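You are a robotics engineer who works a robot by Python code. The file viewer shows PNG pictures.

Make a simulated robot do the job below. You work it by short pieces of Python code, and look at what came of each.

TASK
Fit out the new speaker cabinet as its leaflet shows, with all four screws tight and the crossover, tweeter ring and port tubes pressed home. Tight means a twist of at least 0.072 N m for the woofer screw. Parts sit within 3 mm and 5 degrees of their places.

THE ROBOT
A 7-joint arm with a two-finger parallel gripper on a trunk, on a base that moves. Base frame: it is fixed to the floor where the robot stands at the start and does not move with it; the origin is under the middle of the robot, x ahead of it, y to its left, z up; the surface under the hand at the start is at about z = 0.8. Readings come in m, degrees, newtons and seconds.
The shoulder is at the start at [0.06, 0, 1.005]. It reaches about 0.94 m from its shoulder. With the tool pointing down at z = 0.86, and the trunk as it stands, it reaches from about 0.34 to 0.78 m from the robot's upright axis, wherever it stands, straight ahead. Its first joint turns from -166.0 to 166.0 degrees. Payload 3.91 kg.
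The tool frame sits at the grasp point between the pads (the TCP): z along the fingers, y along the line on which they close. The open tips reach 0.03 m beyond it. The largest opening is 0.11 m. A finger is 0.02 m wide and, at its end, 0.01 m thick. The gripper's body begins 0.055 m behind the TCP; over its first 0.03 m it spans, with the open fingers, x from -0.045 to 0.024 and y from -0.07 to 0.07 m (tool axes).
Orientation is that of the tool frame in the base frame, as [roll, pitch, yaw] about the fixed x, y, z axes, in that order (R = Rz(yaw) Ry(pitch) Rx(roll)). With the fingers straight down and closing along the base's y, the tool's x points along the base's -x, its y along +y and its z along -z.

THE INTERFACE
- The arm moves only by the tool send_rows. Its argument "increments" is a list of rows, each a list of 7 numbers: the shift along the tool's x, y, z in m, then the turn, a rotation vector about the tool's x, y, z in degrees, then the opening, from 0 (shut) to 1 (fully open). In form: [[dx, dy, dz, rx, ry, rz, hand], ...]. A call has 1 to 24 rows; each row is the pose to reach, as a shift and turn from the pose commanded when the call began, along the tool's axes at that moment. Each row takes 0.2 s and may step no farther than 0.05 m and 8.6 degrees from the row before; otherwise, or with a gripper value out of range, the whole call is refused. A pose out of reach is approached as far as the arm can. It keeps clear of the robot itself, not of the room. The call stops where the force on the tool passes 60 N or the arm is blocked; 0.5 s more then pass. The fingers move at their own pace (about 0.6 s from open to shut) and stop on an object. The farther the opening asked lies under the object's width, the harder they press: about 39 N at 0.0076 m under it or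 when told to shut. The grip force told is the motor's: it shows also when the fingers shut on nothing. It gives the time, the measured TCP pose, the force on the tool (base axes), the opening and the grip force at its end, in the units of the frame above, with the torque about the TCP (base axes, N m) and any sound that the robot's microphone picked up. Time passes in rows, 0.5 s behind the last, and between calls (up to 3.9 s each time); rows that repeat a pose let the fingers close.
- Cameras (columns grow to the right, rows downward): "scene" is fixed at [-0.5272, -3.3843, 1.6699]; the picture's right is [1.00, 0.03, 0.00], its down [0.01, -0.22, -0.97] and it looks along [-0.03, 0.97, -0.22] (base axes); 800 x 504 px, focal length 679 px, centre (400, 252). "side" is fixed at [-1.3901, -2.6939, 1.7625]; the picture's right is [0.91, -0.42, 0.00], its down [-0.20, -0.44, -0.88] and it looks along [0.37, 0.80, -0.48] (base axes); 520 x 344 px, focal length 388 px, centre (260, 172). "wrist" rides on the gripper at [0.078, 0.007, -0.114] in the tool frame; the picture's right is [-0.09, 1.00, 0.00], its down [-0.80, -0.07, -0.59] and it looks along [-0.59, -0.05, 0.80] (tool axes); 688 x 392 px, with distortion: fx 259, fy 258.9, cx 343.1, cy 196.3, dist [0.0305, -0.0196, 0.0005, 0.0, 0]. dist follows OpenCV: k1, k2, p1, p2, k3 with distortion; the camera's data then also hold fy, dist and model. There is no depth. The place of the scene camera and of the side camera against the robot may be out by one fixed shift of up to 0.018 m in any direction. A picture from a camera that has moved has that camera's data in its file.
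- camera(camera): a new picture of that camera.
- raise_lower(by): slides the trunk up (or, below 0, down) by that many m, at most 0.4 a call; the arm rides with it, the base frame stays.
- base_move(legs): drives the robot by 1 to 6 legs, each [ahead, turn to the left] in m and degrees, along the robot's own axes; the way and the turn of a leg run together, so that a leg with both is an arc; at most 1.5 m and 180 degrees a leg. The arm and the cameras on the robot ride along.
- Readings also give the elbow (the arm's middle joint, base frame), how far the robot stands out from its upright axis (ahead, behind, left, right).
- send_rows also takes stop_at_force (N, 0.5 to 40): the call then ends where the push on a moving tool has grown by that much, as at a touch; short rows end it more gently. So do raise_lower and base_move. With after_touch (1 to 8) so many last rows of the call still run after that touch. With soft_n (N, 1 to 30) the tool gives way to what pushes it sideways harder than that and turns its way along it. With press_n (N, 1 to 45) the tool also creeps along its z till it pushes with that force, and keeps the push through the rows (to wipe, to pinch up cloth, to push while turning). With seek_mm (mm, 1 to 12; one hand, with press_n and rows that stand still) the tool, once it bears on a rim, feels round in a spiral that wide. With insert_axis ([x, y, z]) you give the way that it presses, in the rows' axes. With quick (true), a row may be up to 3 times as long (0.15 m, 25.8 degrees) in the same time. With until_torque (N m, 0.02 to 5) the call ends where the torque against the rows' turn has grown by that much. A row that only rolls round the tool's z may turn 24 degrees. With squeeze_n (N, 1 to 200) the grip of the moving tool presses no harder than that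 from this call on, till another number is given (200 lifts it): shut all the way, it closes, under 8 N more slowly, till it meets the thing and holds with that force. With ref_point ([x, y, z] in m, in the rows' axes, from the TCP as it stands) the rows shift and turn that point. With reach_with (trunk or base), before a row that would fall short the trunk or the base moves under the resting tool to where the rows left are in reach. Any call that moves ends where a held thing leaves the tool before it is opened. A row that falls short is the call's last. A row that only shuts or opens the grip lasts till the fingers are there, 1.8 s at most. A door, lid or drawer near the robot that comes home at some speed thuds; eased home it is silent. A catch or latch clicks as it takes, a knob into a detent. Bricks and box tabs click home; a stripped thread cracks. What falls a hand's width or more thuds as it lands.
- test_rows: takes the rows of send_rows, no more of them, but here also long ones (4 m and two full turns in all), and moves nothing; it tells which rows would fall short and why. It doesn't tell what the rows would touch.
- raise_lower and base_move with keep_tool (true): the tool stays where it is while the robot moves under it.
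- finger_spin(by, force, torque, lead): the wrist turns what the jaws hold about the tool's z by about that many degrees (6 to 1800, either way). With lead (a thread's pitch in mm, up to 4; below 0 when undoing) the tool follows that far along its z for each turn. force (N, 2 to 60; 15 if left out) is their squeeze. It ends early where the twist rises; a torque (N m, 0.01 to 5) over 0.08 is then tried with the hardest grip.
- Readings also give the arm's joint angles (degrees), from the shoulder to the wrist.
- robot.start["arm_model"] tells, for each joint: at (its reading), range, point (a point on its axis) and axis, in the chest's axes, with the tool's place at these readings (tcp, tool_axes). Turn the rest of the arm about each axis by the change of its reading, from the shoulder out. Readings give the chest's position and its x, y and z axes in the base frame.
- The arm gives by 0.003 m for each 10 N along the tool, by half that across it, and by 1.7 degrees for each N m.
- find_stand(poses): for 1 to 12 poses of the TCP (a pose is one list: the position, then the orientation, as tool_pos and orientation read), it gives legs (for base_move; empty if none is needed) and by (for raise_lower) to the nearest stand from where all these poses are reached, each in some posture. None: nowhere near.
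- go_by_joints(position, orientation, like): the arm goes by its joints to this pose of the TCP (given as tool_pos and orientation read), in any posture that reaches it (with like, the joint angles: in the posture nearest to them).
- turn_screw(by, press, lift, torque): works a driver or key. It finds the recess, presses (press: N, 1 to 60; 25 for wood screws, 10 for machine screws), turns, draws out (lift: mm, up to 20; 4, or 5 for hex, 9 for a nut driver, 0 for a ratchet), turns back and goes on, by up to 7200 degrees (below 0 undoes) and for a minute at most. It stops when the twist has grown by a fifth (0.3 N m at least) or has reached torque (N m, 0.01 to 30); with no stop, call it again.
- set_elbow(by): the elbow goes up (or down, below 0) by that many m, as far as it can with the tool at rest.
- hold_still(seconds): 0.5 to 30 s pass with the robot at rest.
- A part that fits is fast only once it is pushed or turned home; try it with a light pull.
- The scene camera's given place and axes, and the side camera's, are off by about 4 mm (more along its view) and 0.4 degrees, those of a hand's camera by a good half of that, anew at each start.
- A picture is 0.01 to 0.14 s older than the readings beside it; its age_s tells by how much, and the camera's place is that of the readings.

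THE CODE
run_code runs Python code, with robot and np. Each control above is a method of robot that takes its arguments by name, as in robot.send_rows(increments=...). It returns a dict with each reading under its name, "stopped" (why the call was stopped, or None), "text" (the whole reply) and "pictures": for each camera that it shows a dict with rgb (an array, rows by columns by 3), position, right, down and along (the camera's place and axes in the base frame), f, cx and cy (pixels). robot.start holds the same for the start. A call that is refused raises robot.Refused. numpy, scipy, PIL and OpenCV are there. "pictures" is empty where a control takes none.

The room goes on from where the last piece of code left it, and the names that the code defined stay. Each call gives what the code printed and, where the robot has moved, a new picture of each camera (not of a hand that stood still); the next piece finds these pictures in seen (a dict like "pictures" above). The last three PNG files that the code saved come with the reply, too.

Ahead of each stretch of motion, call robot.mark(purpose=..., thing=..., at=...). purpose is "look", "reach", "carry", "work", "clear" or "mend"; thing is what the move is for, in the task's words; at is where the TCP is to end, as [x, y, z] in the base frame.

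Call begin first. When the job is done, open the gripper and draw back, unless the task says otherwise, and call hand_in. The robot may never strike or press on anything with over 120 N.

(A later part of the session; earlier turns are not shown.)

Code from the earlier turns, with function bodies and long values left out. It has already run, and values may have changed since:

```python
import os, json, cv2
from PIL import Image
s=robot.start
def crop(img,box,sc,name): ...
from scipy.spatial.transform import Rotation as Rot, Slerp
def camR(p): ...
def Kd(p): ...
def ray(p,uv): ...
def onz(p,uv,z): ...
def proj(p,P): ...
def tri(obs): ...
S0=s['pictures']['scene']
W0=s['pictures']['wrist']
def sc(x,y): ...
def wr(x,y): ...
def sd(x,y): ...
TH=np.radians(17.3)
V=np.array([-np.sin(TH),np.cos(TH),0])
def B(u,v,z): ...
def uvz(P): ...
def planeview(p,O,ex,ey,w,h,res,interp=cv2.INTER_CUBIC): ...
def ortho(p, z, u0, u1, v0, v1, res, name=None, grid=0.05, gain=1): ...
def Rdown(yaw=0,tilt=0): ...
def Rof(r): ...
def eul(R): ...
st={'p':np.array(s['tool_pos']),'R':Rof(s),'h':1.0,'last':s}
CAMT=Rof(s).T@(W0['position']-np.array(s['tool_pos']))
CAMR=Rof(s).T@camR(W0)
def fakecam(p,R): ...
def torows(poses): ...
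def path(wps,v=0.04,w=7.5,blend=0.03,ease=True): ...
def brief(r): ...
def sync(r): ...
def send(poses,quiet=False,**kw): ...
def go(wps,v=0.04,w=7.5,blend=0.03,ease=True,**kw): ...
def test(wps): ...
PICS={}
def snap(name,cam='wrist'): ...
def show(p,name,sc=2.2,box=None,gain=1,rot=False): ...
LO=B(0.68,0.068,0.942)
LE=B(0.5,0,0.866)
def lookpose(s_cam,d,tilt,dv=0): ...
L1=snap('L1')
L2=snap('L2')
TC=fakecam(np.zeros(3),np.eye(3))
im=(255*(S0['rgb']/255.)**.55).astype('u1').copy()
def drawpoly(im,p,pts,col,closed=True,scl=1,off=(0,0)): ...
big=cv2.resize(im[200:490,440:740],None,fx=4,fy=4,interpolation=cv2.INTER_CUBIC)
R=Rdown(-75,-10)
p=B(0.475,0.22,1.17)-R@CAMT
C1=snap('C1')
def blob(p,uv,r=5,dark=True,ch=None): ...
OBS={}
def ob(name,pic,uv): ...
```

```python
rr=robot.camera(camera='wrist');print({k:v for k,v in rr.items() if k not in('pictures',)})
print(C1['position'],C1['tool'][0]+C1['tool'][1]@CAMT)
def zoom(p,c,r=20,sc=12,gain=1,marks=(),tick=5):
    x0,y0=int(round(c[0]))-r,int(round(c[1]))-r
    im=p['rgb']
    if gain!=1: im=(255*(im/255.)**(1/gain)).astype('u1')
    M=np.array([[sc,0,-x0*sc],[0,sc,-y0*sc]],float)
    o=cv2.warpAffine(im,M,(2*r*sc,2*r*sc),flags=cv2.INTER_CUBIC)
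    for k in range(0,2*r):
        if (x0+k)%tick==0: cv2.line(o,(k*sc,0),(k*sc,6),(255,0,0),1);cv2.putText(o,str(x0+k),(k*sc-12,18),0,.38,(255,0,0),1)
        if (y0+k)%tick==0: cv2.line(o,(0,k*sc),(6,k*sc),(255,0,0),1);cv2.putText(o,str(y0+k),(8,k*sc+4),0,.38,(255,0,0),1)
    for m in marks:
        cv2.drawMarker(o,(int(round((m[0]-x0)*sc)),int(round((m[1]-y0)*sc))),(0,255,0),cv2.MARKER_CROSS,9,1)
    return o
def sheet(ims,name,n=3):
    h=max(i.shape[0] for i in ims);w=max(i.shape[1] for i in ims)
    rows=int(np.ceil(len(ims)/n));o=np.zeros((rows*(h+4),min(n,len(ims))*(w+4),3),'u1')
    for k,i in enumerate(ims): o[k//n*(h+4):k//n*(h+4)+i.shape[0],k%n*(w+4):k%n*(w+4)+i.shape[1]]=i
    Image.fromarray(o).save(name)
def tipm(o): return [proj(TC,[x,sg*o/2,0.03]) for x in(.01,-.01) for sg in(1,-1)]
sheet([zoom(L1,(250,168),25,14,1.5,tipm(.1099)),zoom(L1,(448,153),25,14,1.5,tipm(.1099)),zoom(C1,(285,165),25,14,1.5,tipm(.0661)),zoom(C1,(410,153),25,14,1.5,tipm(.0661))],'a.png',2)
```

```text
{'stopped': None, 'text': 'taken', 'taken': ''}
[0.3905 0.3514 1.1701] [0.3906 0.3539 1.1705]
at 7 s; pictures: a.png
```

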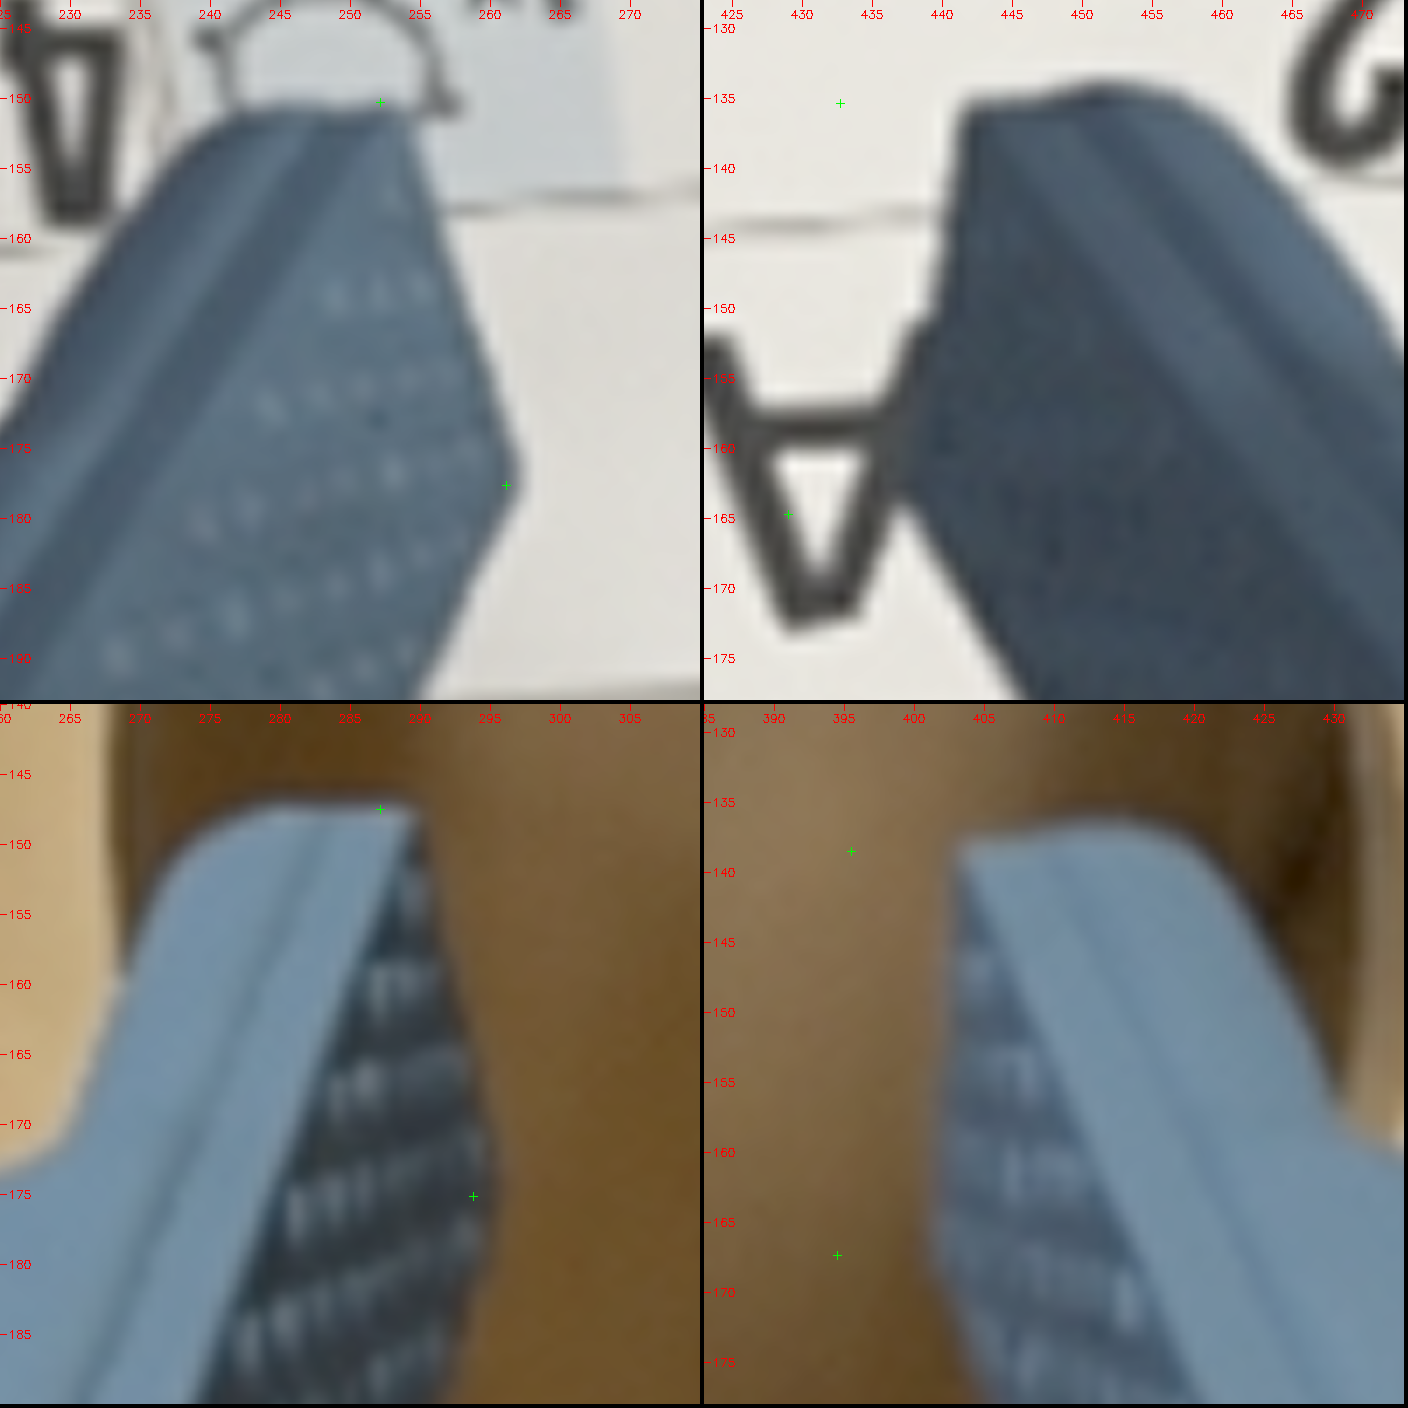

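```python
LOG=[]
def logmount(r):
    if 'wrist' in r.get('pictures',{}):
        p=r['pictures']['wrist'];R=Rof(r);LOG.append((R.T@(p['position']-np.array(r['tool_pos'])),R.T@camR(p)))
logmount(s);logmount(st['last'])
for t,M in LOG: print(t,Rot.from_matrix(CAMR.T@M).as_rotvec(degrees=True))
print(seen['wrist']['position'],C1['position'],rr['pictures']['wrist']['position'],st['last']['pictures'].get('wrist',{}).get('position'))
print(Rot.from_matrix(camR(C1).T@camR(rr['pictures']['wrist'])).as_rotvec(degrees=True))
def LP(sv,x): return LO+sv*LE+x*V
pts={'lBL':LP(0,.215),'lBR':LP(0,-.215)}
ims=[]
for n,c in [('W0',wr(1386,356)),('C1',wr(1512,85)),('L2',(591,2)),('W0',wr(833,527)),('L2',(120,53)),('W0',wr(1407,277)),('C1',wr(1349,19)),('W0',wr(1379,370)),('C1',wr(1527,120)),('L2',(581,9)),('C1',wr(1355,427)),('L2',(461,22))]:
    ims.append(zoom(PICS[n],c,12,14,1.2))
sheet(ims,'a.png',4)
```

```text
[ 0.0775  0.0075 -0.1159] [0. 0. 0.]
[0.3905 0.3514 1.1701] [0.3905 0.3514 1.1701] [0.3905 0.3514 1.1701] None
[0. 0. 0.]
at 7 s; pictures: a.png
```

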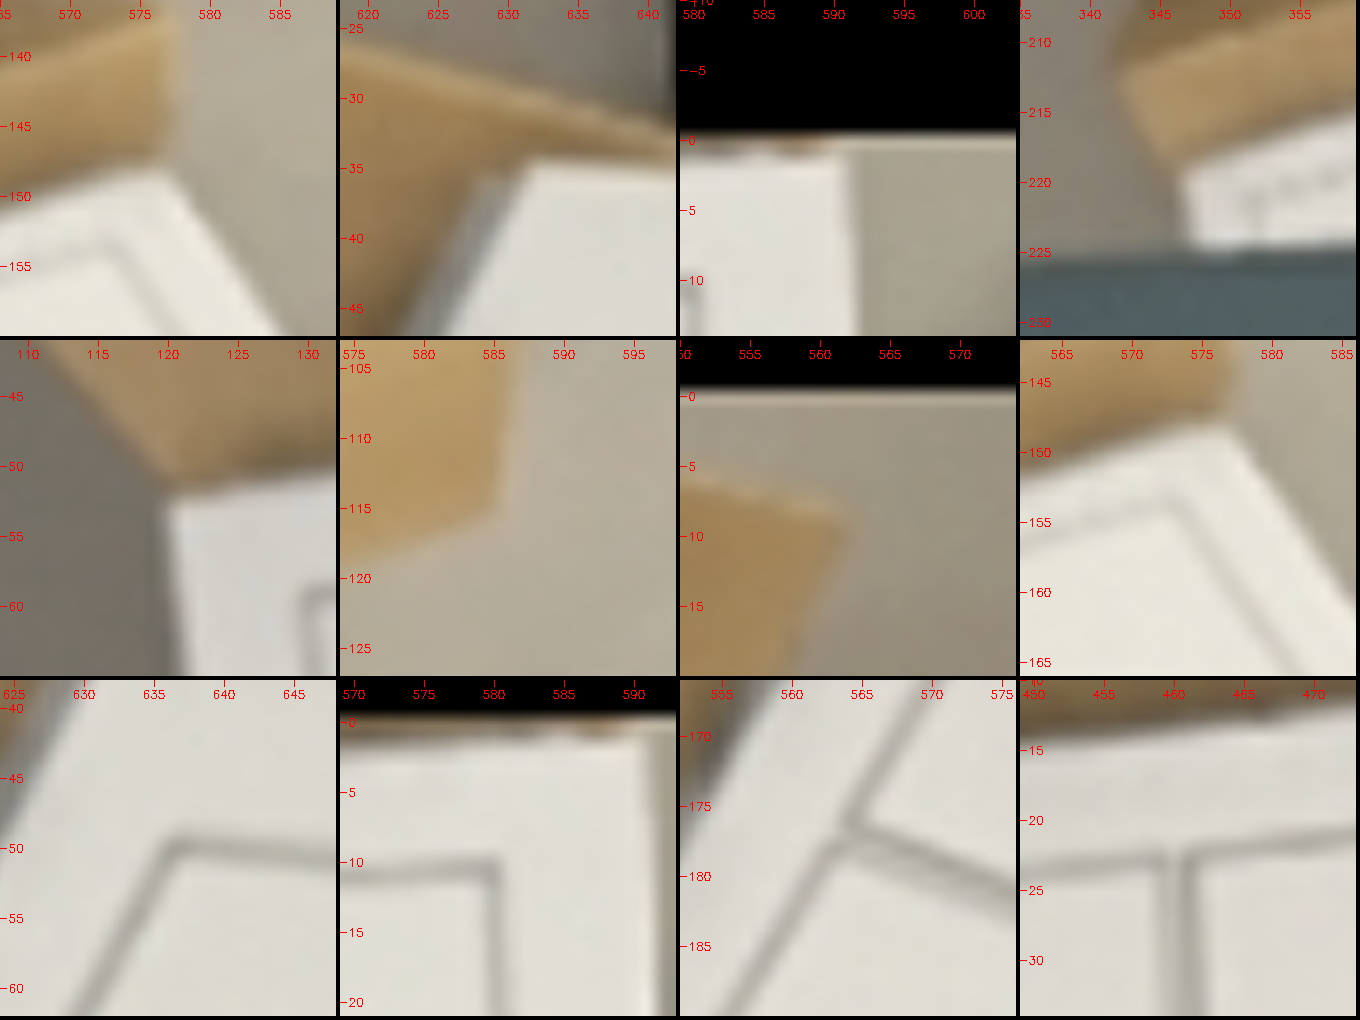

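```python
from scipy.optimize import least_squares
NT=np.array([0.078,0.007,-0.114]);NR=CAMR.copy()
def toolof(p):
    R=camR(p)@NR.T; return np.array(p['position'])-R@NT,R
for n,(pc,Rc) in {'L1':lookpose(0.25,0.235,38),'L2':lookpose(0.135,0.25,27),'C1':(st['p'],st['R']),'W0':W0['tool']}.items():
    pt,Rt=toolof(PICS[n]);pr,Rr=PICS[n]['tool']
    print(n,'cam-cmd',Rc.T@(pt-pc),Rot.from_matrix(Rc.T@Rt).as_rotvec(degrees=True).round(2),'read-cmd',Rc.T@(pr-pc),Rot.from_matrix(Rc.T@Rr).as_rotvec(degrees=True).round(2))
ob('lBL','W0',(576.8,147.6));ob('lBL','C1',(631.5,34.4));ob('lBL','L2',(590.9,1.0))
ob('lBR','W0',(346.3,219.0));ob('lBR','L2',(119.8,52.6))
ob('cFL','W0',(585.3,115.4));ob('cFL','C1',(562.6,8.3))
ob('fBL','W0',(573.0,153.2));ob('fBL','C1',(636.3,49.7));ob('fBL','L2',(579.8,10.1))
ob('f9','C1',(563.8,177.0));ob('f9','L2',(460.0,22.6))
ob('pegL','C1',(310+550/12-.46,80+216/12-.46));ob('pegR','C1',(310+432/12-.46,80+875/12-.46))
for k,(a,b) in {'r1':((420+488/10-.45,20+196/10-.45),(310+338/12-.46,80+346/12-.46)),'r2':((420+516/10-.45,20+430/10-.45),(310+706/12-.46,80+410/12-.46)),'r3':((420+294/10-.45,20+526/10-.45),(310+629/12-.46,80+777/12-.46))}.items():
    ob(k,'W0',a);ob(k,'C1',b)
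FING=[(.1099,1,-1,(254.2,150.9)),(.1099,-1,-1,(262.6,177.0)),(.1099,1,1,(441.5,135.3)),(.1099,-1,1,(436.8,163.5)),
      (.0661,1,-1,(289.8,147.3)),(.0661,-1,-1,(295.5,174.5)),(.0661,1,1,(403.0,138.0)),(.0661,-1,1,(401.2,166.5))]
SAMEZ=[['hL','hF','hR','hN','cFL'],['pegL','pegR','r1','r2','r3'],['lBL','lBR']]
KZ={}
CAL={'t':np.zeros(3),'r':np.zeros(3),'pose':{}}
def mk(pos,M):
    q={k:W0[k] for k in('f','fy','cx','cy','dist')};q['position']=pos;q['right'],q['down'],q['along']=M.T;return q
def cal(p,name=None):
    pt,Rt=toolof(p)
    if name in CAL['pose']:
        d=CAL['pose'][name];pt=pt+d[:3];Rt=Rot.from_rotvec(d[3:]).as_matrix()@Rt
    q=mk(pt+Rt@(NT+CAL['t']),Rt@Rot.from_rotvec(CAL['r']).as_matrix()@NR);q['rgb']=p['rgb'];q['tp'],q['tR']=pt,Rt;return q
def cc(n): return cal(PICS[n],n)
PT={}
def fproj(pos,M,X):
    c=(X-pos)@M;x=c[...,0]/c[...,2];y=c[...,1]/c[...,2];r2=x*x+y*y;d=W0['dist'];k=1+d[0]*r2+d[1]*r2*r2
    return np.stack([W0['f']*(x*k+2*d[2]*x*y)+W0['cx'],W0['fy']*(y*k+d[2]*(r2+2*y*y))+W0['cy']],-1)
def BA(sp=0.0004,sr=0.05,verbose=True,spx=0.3):
    ing={k for g in SAMEZ for k in g}|set(KZ)
    names=[k for k,o in OBS.items() if len(o)>1 or k in ing]
    pics=sorted({n for k in names for n in OBS[k]});T={n:toolof(PICS[n]) for n in pics}
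    X0=[]
    for k in names:
        o=OBS[k]
        if k in PT: X0.append(PT[k])
        elif len(o)>1: X0.append(tri([(cc(n),uv) for n,uv in o.items()])[0])
        else: n,uv=list(o.items())[0];X0.append(onz(cc(n),uv,KZ.get(k,(0.9,))[0]))
    x0=np.r_[CAL['t'],CAL['r'],0,0,0,0,np.zeros(6*len(pics)),np.ravel(X0)]
    def f(x,lab=None):
        t=NT+x[:3];M=Rot.from_rotvec(x[3:6]).as_matrix()@NR;res=[x[:3]/.003,x[3:6]/np.radians(.3),x[6:10]/[.001,.001,.0007,.005]]
        for o,sx,sy,uv in FING:
            res.append((fproj(t,M,np.array([sx*(.01+x[7]),sy*(o+x[6])/2,.03+x[8]]))-uv)/.5)
            if lab is not None: lab.append(('fing',o,(res[-1]*.5).round(1)))
        D=x[10:10+6*len(pics)].reshape(-1,6);X=dict(zip(names,x[10+6*len(pics):].reshape(-1,3)));C={}
        dR=Rot.from_rotvec(D[:,3:]).as_matrix()
        for n,d,Q in zip(pics,D,dR):
            R=Q@T[n][1];C[n]=(T[n][0]+d[:3]+R@t,R@M);res+= [d[:3]/sp,d[3:]/np.radians(sr)]
        for k in names:
            for n,uv in OBS[k].items():
                res.append((fproj(*C[n],X[k])-uv)/spx)
                if lab is not None: lab.append((k,n,(res[-1]*spx).round(1)))
        for g in SAMEZ:
            z=np.array([X[k][2] for k in g if k in X]);res.append((z-z.mean())/.0002)
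        for k,(z,sg) in KZ.items():
            if k in X: res.append([(X[k][2]-z)/sg])
        return np.concatenate(res)
    so=least_squares(f,x0,x_scale=1e-3,loss='soft_l1',f_scale=2);x=so.x
    cov=np.linalg.pinv(so.jac.T@so.jac);sd_=np.sqrt(np.diag(cov))
    CAL['t'],CAL['r']=x[:3],x[3:6];CAL['pose']=dict(zip(pics,x[10:10+6*len(pics)].reshape(-1,6)))
    PT.update(zip(names,x[10+6*len(pics):].reshape(-1,3)))
    print('cost',round(2*so.cost,1),'dof',len(so.fun)-len(x),'t mm',(x[:3]*1e3).round(1),(sd_[:3]*1e3).round(1),'r deg',np.degrees(x[3:6]).round(2),np.degrees(sd_[3:6]).round(2),'fing',(x[6:9]*1e3).round(1))
    if verbose:
        for n in pics: print('  ',n,(CAL['pose'][n][:3]*1e3).round(1),np.degrees(CAL['pose'][n][3:]).round(2))
        for k,sg in zip(names,sd_[10+6*len(pics):].reshape(-1,3)): print('  ',k,uvz(PT[k]),(sg*1e3).round(1))
    lab=[];f(x,lab);print([l for l in lab if np.abs(l[2]).max()>0.65])
BA()
```

```text
L1 cam-cmd [-0.0012  0.0001  0.001 ] [-0.05  0.09 -0.32] read-cmd [-0.003   0.0021  0.0011] [ 0.04 -0.   -0.08]
L2 cam-cmd [-0.0002 -0.0001 -0.0012] [-0.3  -0.14 -0.12] read-cmd [ 0.0018  0.0004 -0.0012] [-0.3 -0.3 -0. ]
C1 cam-cmd [-0.0015  0.0023 -0.0021] [ 0.29  0.09 -0.22] read-cmd [ 0.0011  0.003  -0.0002] [ 0.32  0.1  -0.1 ]
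W0 cam-cmd [-0.0005  0.0005 -0.0019] [0. 0. 0.] read-cmd [0. 0. 0.] [0. 0. 0.]
cost 20.5 dof 40 t mm [-1.6 -1.6 -0.2] [0.5 0.3 0.8] r deg [ 0.3  -0.    0.09] [0.09 0.12 0.1 ] fing [ 2.1 -0.4 -0.4]
   C1 [ 0.1  0.2 -0. ] [ 0.01 -0.01  0.01]
   L2 [-0.3 -0.1 -0. ] [-0.01  0.01 -0.  ]
   W0 [ 0.2 -0.1  0. ] [-0.02 -0.01 -0.01]
   hL [0.4895 0.2418 0.9514] [0.5 0.5 1.2]
   hF [0.5838 0.1488 0.9513] [0.6 0.5 1.2]
   hR [0.491  0.0541 0.9514] [0.7 0.6 1.2]
   hN [0.396  0.147  0.9514] [0.6 0.7 1.2]
   pegL [0.4894 0.1839 0.8204] [0.6 0.7 1.5]
   pegR [0.4899 0.1117 0.8204] [0.7 0.7 1.5]
   cFL [0.6111 0.2773 0.9513] [0.6 0.7 1.2]
   lBL [0.672  0.2745 0.9459] [0.6 0.8 1.2]
   lBR [ 0.6751 -0.1466  0.9459] [1.3 0.9 1.2]
   fBL [0.6756 0.2649 0.9523] [0.7 0.8 1.3]
   f9 [0.6764 0.1648 0.9525] [0.7 0.5 1.2]
   r1 [0.4694 0.1672 0.8204] [0.6 0.6 1.5]
   r2 [0.5095 0.1678 0.8204] [0.6 0.6 1.5]
   r3 [0.5099 0.1274 0.8205] [0.7 0.6 1.5]
[]
at 7 s; pictures: none, as the robot has not moved
```

```python
robot.mark(purpose='reach',thing='crossover',at=list(B(0.755,-0.40,0.86)))
r=robot.base_move(legs=[[0.19,-72.7]],keep_tool=True)
brief(r);print(r['robot x, y, heading'],r['chest position'],r['stands out'],r['elbow'],r['trunk travel left (down, up)']);sync(r)
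C2=snap('C2');print(uvz(toolof(C2)[0]),eul(toolof(C2)[1]))
q=cc('C2')
sheet([zoom(C2,proj(q,PT[k]),12,14,1.3,[proj(q,PT[k])]) for k in('hL','hF','hN','pegL','pegR','cFL','fBL','f9')],'a.png',4)
```

```text
t 14.8 uvz [0.4843 0.1678 1.0433] ori [-179.9, -9.9, 122.4] F(uvz) [-0.5 -0.3 -0.4] T(uvz) [0.02 0.02 0.01] open 0.0661 ff 0.1 q [-53.5, 12.8, 25.0, 105.0, 4.6, 60.6, 104.5] | stop: stopped in leg 1: the robot was blocked (the scanner: something stands in the base's way); the commanded pose is now the measured one
   > stops so far: 1
   > stopped in leg 1: the robot was blocked (the scanner: something stands in the base's way); the commanded pose is now the measured one
[0.0749, -0.0188, -29.1] [0.0708, -0.017, 1.0053] [0.25, 0.25, 0.502, 0.258] [0.2225, 0.0193, 1.3689] [-0.45, 0.16]
[0.483  0.1669 1.0441] [179.9259  -9.9114 122.5238]
at 15 s; pictures: scene, wrist, side, a.png
```

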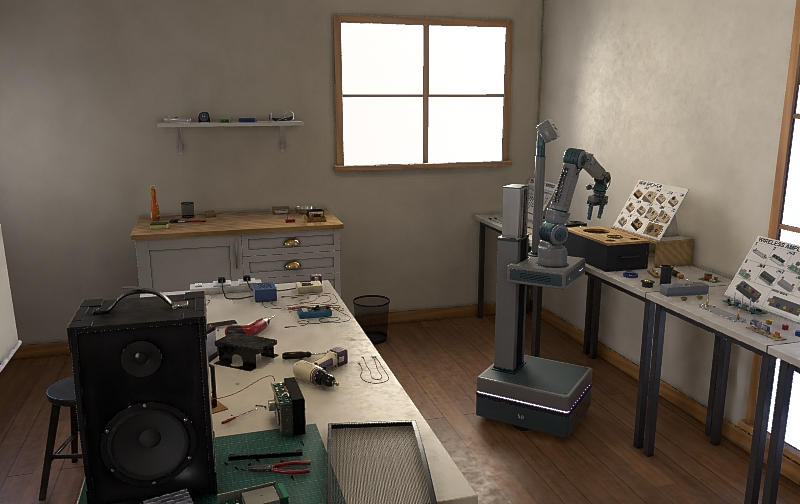

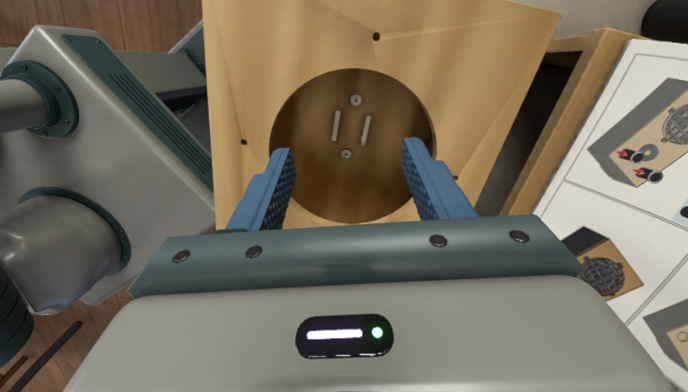

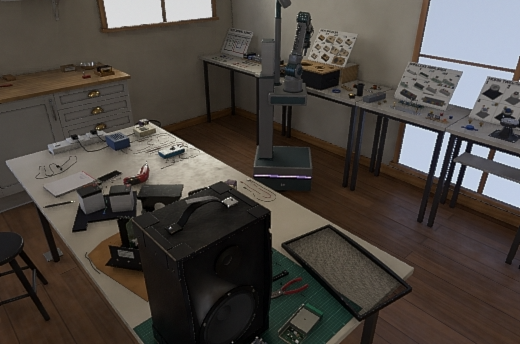

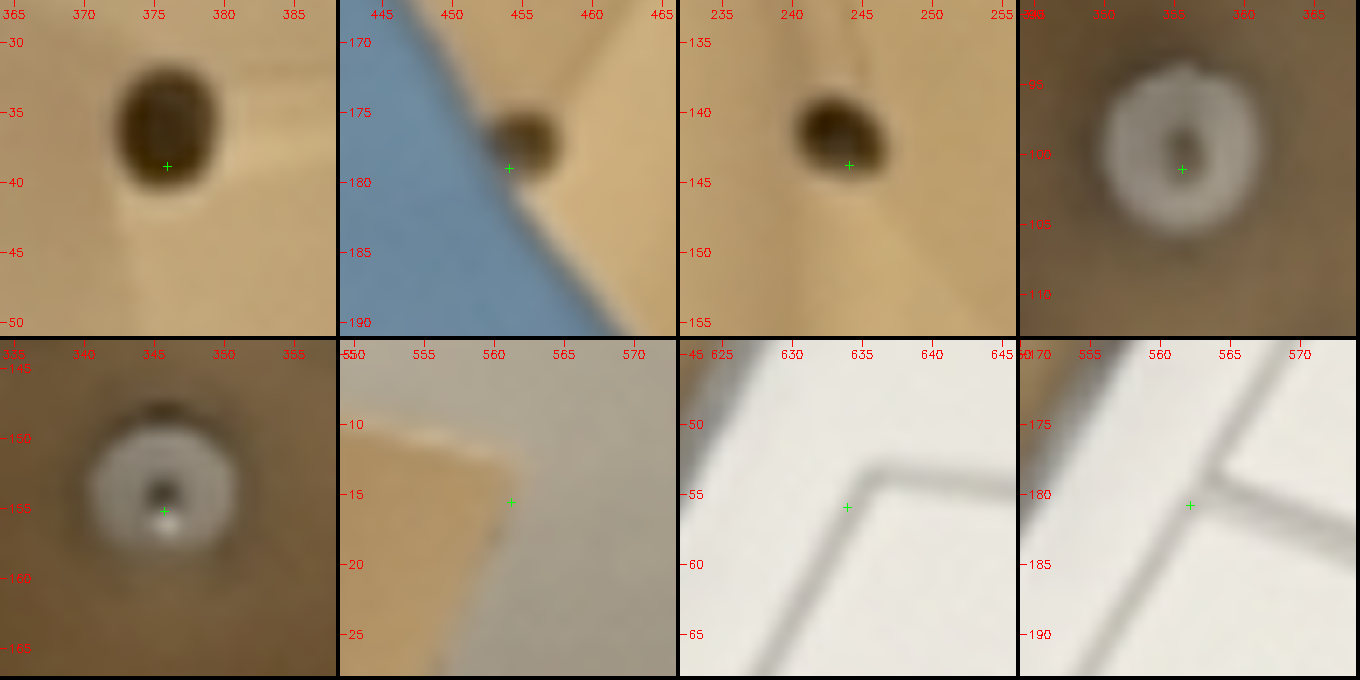

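```python
for uv,z in [((300,195),.845),((238,655),.845),((402,182),.76),((330,598),.76),((0,25),.845),((328,8),.28),((380,355),.28)]:
    print(uv,onz(cc('C1'),wr(*uv),z))
print(uvz(onz(cc('W0'),np.array([wr(308,285),wr(0,445),wr(800,15)]),.81)))
a=ortho(cc('C2'),0.845,-0.1,0.5,-0.3,0.4,0.0007,None,0.05)
Image.fromarray(a).save('a.png')
crop((255*(seen['scene']['rgb']/255.)**.6).astype('u1'),(460,200,680,460),4,'b.png')
```

```text
(300, 195) [0.1655 0.2144 0.845 ]
(238, 655) [ 0.1632 -0.1187  0.845 ]
(402, 182) [0.1614 0.2157 0.76  ]
(330, 598) [ 0.1678 -0.1352  0.76  ]
(0, 25) [0.0187 0.2262 0.845 ]
(328, 8) [-0.222   0.2103  0.28  ]
(380, 355) [-0.0915 -0.1945  0.28  ]
[[ 0.3461 -0.5131  0.81  ]
 [ 0.3413 -0.9723  0.81  ]
 [ 0.3356 -0.0328  0.81  ]]
at 15 s; pictures: a.png, b.png
```

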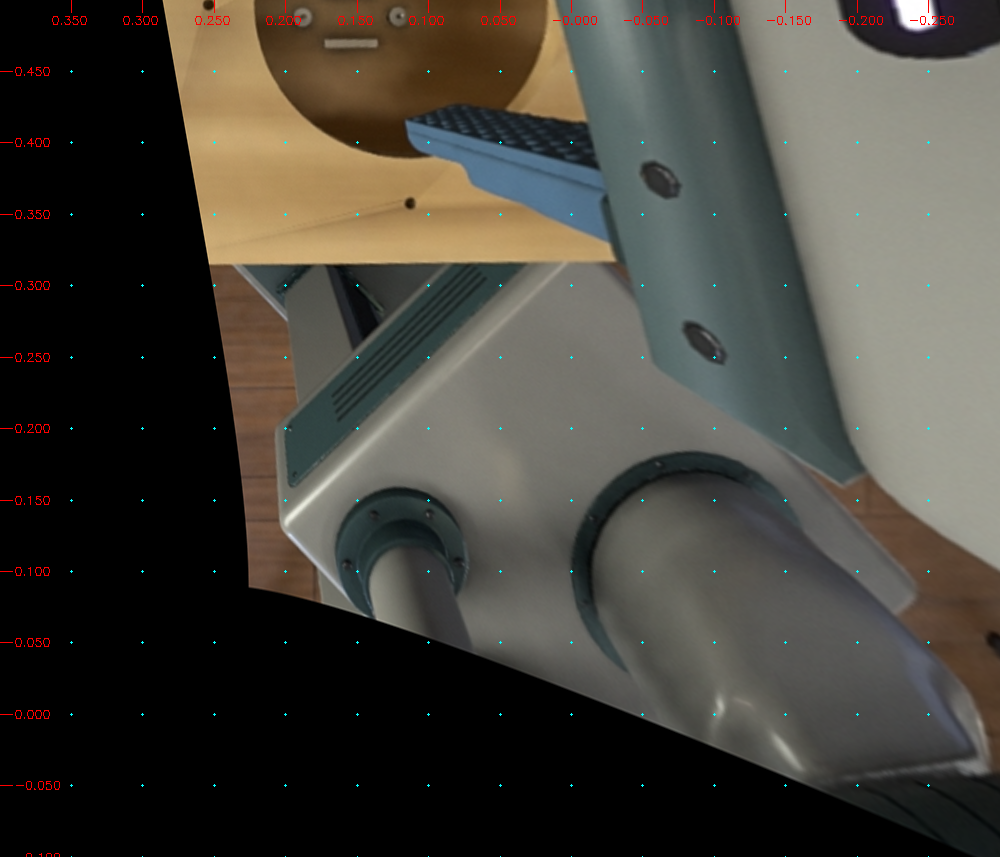

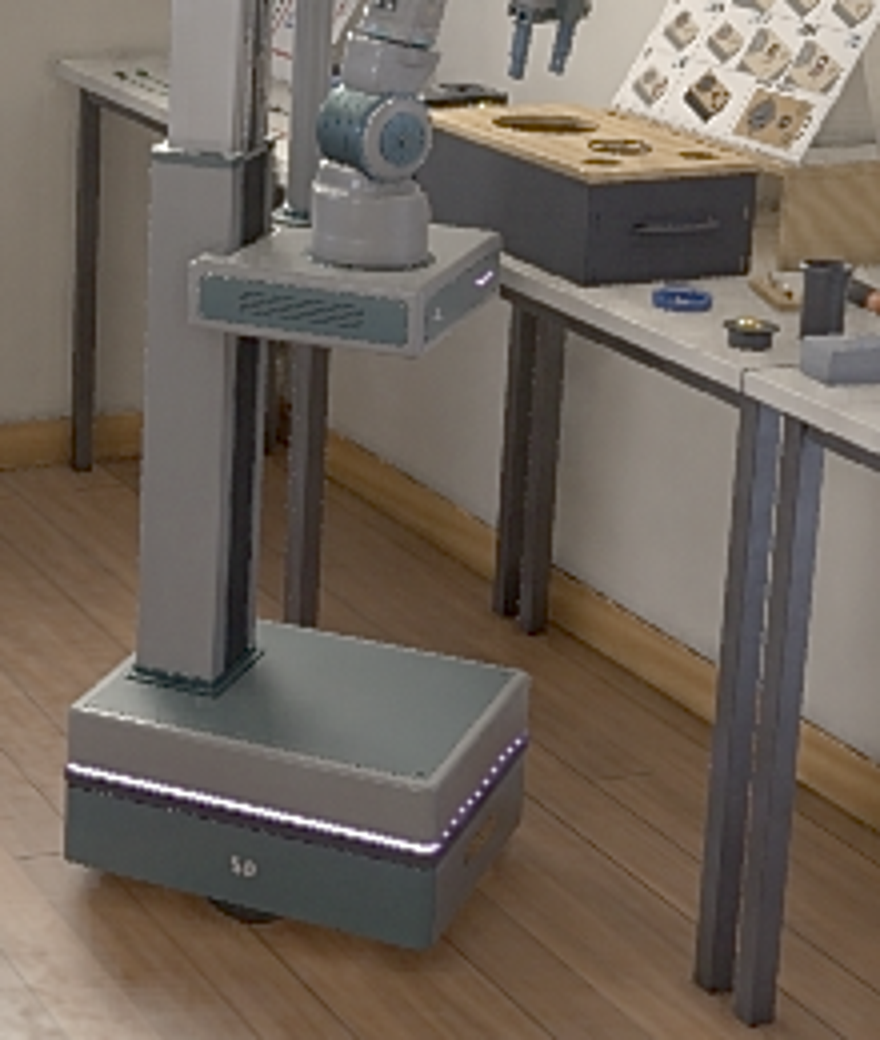

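```python
def simbase(legs,xyh=None):
    x,y,h=xyh or st['last']['robot x, y, heading'];p=uvz(np.array([x,y,0]))[:2];h=np.radians(h)-TH
    for a,t in legs:
        m=[]
        for k in range(40):
            h+=np.radians(t)/80;p=p+a/40*np.array([np.cos(h),np.sin(h)]);h+=np.radians(t)/80
            m.append(max(p[0]+cx*np.cos(h)-cy*np.sin(h) for cx,cy in[(.17,.22),(-.11,.22)]))
        print((a,t),'pos',p.round(3),'head',round(np.degrees(h),1),'chest u first/max/last',np.round([m[0],max(m),m[-1]],3),'shoulder',(p+.06*np.array([np.cos(h),np.sin(h)])).round(3))
simbase([[-0.025,-8],[0,-17],[0.17,-18.6]])
simbase([[-0.025,-15],[0.17,-28.6]])
simbase([[-0.025,-20],[0.17,-23.6]])
```

```text
(-0.025, -8) pos [ 0.05  -0.021] head -54.4 chest u first/max/last [0.342 0.342 0.328] shoulder [ 0.085 -0.07 ]
(0, -17) pos [ 0.05  -0.021] head -71.4 chest u first/max/last [0.328 0.328 0.313] shoulder [ 0.069 -0.078]
(0.17, -18.6) pos [ 0.077 -0.188] head -90.0 chest u first/max/last [0.313 0.317 0.297] shoulder [ 0.077 -0.248]
(-0.025, -15) pos [ 0.051 -0.02 ] head -61.4 chest u first/max/last [0.342 0.342 0.326] shoulder [ 0.08  -0.073]
(0.17, -28.6) pos [ 0.093 -0.183] head -90.0 chest u first/max/last [0.327 0.338 0.313] shoulder [ 0.093 -0.243]
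(-0.025, -20) pos [ 0.052 -0.02 ] head -66.4 chest u first/max/last [0.342 0.342 0.322] shoulder [ 0.076 -0.074]
(0.17, -23.6) pos [ 0.087 -0.185] head -90.0 chest u first/max/last [0.323 0.329 0.307] shoulder [ 0.087 -0.245]
at 15 s; pictures: none, as the robot has not moved
```

```python
robot.mark(purpose='mend',thing='stand beside the bench for the crossover',at=list(st['p']))
r=robot.base_move(legs=[[-0.025,-20],[0.17,-23.6]],keep_tool=True)
brief(r);print(r['robot x, y, heading'],uvz(r['chest position']),r['stands out'],uvz(r['elbow']),r['trunk travel left (down, up)']);sync(r)
C3=snap('C3');print(uvz(toolof(C3)[0]),eul(toolof(C3)[1]))
q=cc('C3')
sheet([zoom(C3,proj(q,PT[k]),12,14,1.3,[proj(q,PT[k])]) for k in('hL','hF','hN','pegL','pegR','cFL','fBL','f9')],'a.png',4)
```

```text
t 21.7 uvz [0.4812 0.1717 1.0429] ori [179.8, -9.8, 122.7] F(uvz) [0.2 0.3 0. ] T(uvz) [-0.01 -0.05 -0.01] open 0.0661 ff 0.1 q [-97.7, 27.9, 38.3, 87.7, -9.6, 64.5, 126.2] | stop: None
   > stops so far: 1
   > cut short: leg 2
[0.1253, -0.1132, -66.7] [ 0.0845 -0.1458  1.0043] [0.253, 0.353, 0.49, 0.258] [ 0.2815 -0.1364  1.3259] [-0.45, 0.16]
[0.4814 0.1694 1.0434] [179.8596  -9.9221 122.7723]
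at 22 s; pictures: scene, wrist, side, a.png
```

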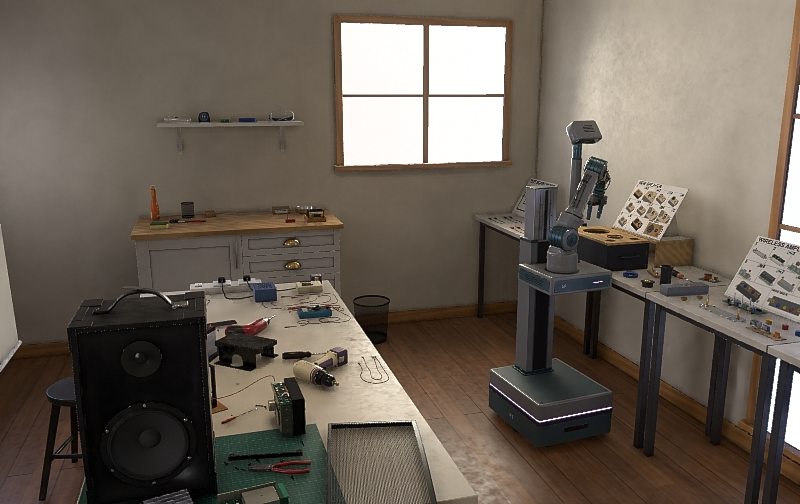

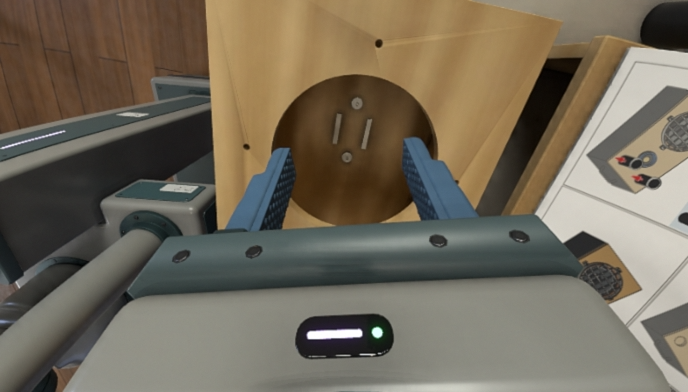

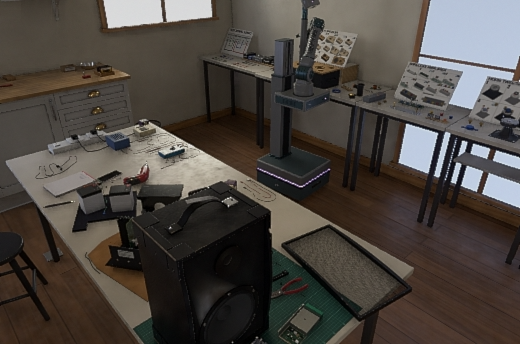

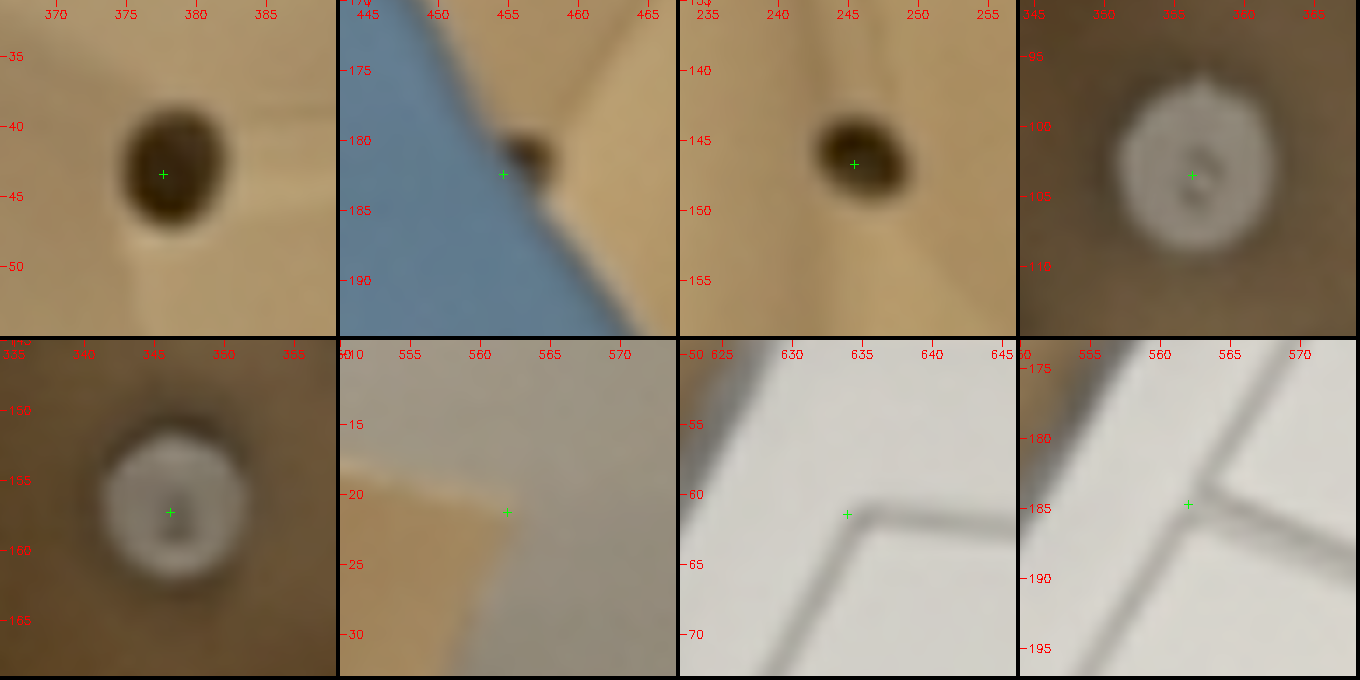

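```python
def track(n,keys,r=5):
    q=cc(n)
    for k in keys:
        uv=proj(q,PT[k]);d=k[0]=='h';rad=(0.0045 if d else 0.009)*259/np.linalg.norm(PT[k]-q['position'])+1
        ob(k,n,blob(PICS[n],uv,rad,dark=d))
for n in('C2','C3'): track(n,['hL','hN'])
ob('fBL','C2',(635.6,53.5));ob('f9','C2',(563.5,179.2));ob('fBL','C3',(635.2,61.4));ob('f9','C3',(563.1,184.5))
ob('pegL','C2',(355.5,99.8));ob('pegR','C2',(345.7,154.0));ob('pegL','C3',(356.6,103.0));ob('pegR','C3',(346.4,156.8))
BA(0.001,0.1)
R=Rdown(-70);p=B(0.752,-0.39,0.915)
w=[(B(0.66,-0.25,1.03),Rdown(-71,-2),None),(p,R,0.55)]
test(w)
robot.mark(purpose='reach',thing='crossover',at=list(B(0.755,-0.40,0.86)))
go(w,blend=0.08)
X1=snap('X1');show(X1,'a.png',2.4,gain=1.3)
```

```text
cost 22.5 dof 64 t mm [-2.2 -1.8  0.8] [0.7 0.5 1. ] r deg [0.24 0.02 0.06] [0.13 0.16 0.13] fing [ 1.5 -0.5 -0.3]
   C1 [0.1 0.8 0. ] [ 0.04 -0.03 -0.  ]
   C2 [ 0.9 -0.8 -0.4] [ 0.    0.02 -0.02]
   C3 [-0.3  0.2 -0.2] [-0.03 -0.01  0.02]
   L2 [-1.  -0.1  0.2] [-0.01  0.02 -0.02]
   W0 [ 0.2 -0.1  0.4] [-0.03 -0.02  0.02]
   hL [0.4897 0.2421 0.9504] [0.6 0.7 1.6]
   hF [0.5842 0.1491 0.9504] [0.9 0.6 1.6]
   hR [0.4915 0.0542 0.9504] [0.9 0.8 1.6]
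   hN [0.3965 0.1475 0.9504] [0.7 0.8 1.6]
   pegL [0.4898 0.1844 0.8189] [0.8 0.8 2. ]
   pegR [0.4903 0.1122 0.8189] [0.9 0.8 2. ]
   cFL [0.6114 0.2778 0.9504] [0.8 1.  1.6]
   lBL [0.6721 0.2748 0.9454] [1.1 1.1 1.7]
   lBR [ 0.6753 -0.1463  0.9454] [1.8 1.3 1.7]
   fBL [0.6757 0.2651 0.9518] [1.1 1.  1.7]
   f9 [0.6769 0.1653 0.9516] [1.1 0.7 1.6]
   r1 [0.4698 0.1676 0.8189] [0.8 0.8 2. ]
   r2 [0.5101 0.1683 0.8189] [0.8 0.8 2. ]
   r3 [0.5105 0.1277 0.819 ] [0.9 0.8 2. ]
[]
every row is in reach
t 25.9 uvz [ 0.7516 -0.3888  0.9161] ori [-179.8, 0.0, 127.1] F(uvz) [-0.  -0.1 -0.1] T(uvz) [-0.02 -0.02 -0.01] open 0.0602 ff 0.2 q [-59.4, 58.3, 23.0, 49.5, -20.2, 75.5, 63.6] | stop: None
   > joints allow a turn about the tool's z of: [120.0, -250.0]
   > stops so far: 1
at 26 s; pictures: scene, wrist, side, a.png
```

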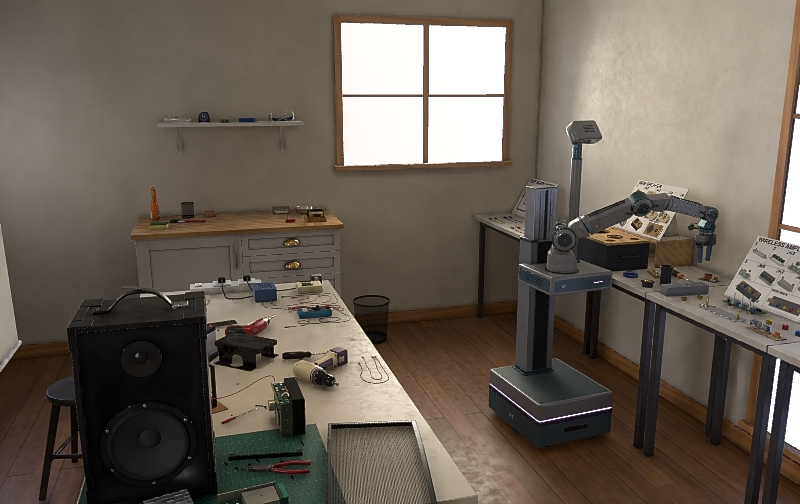

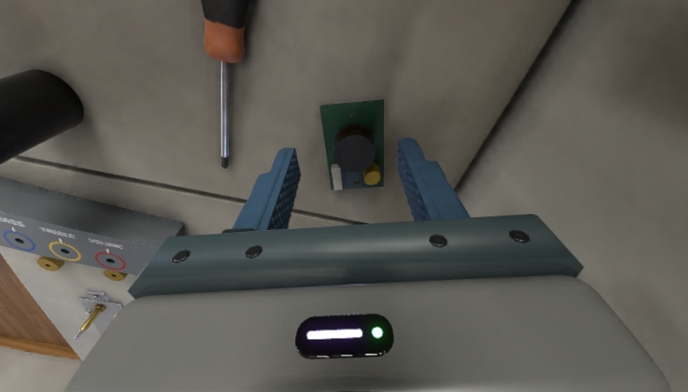

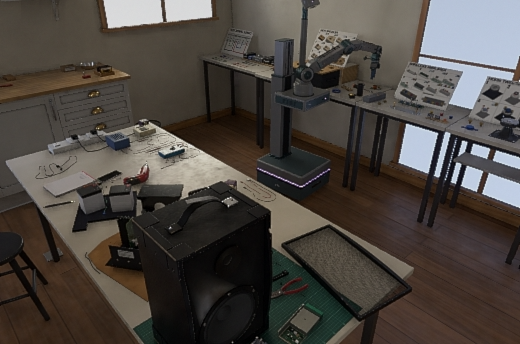

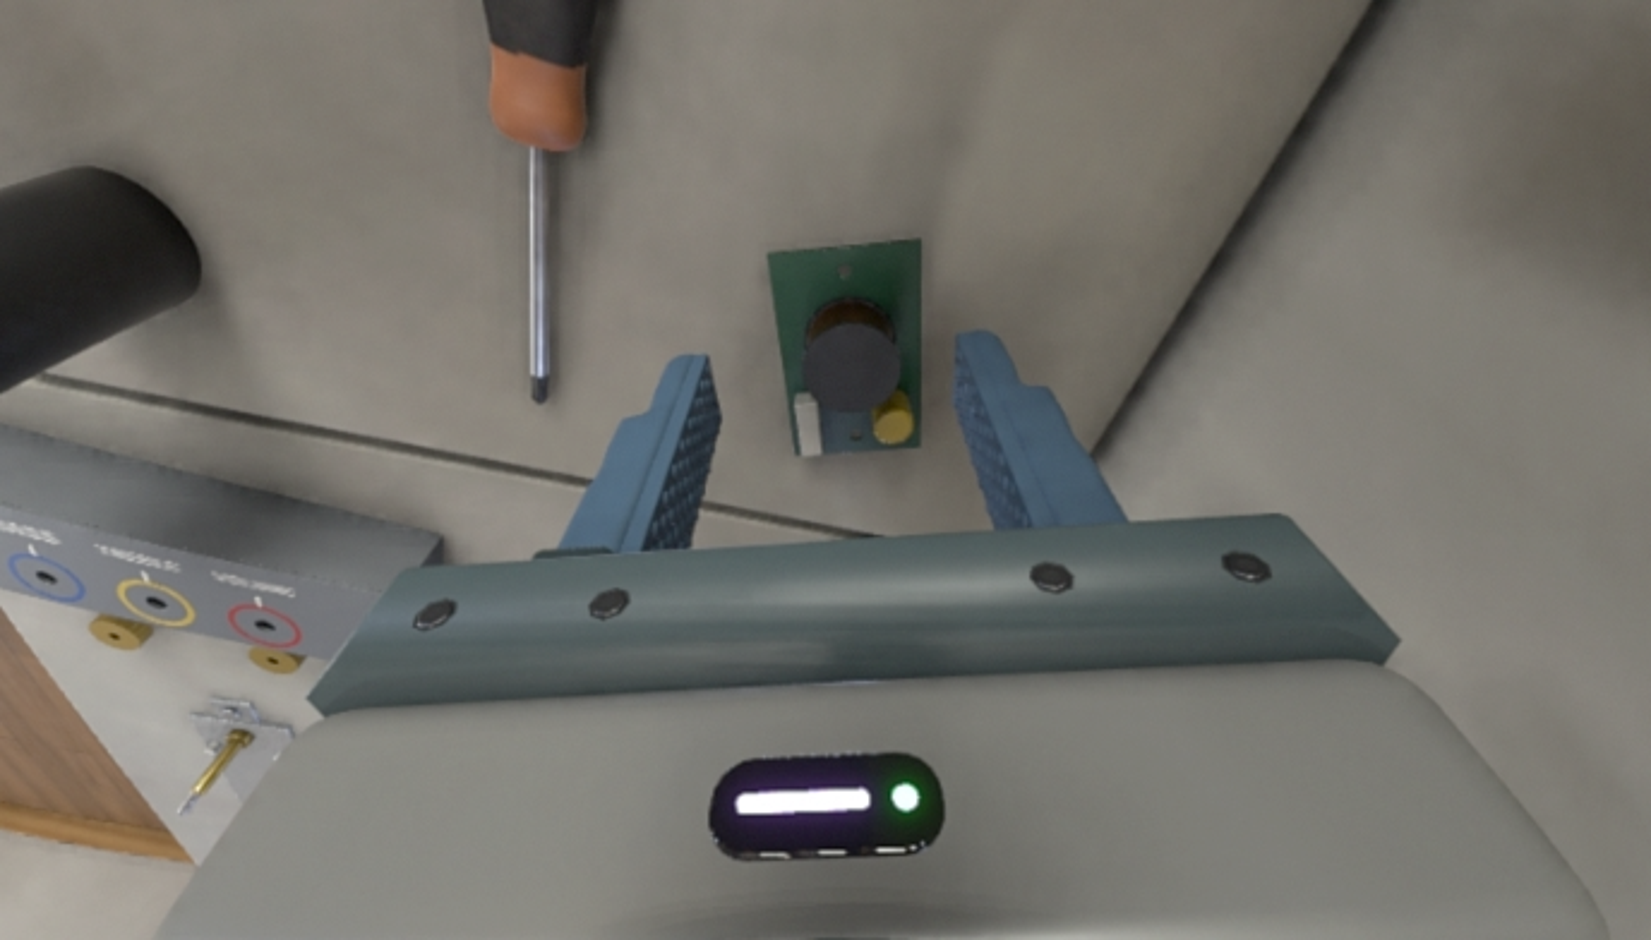

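```python
sheet([zoom(X1,(352,145),52,9,2.0,tick=10),zoom(L2,(36,68),40,11,2.0,tick=10)],'a.png',2)
```

```text
at 26 s; pictures: a.png
```

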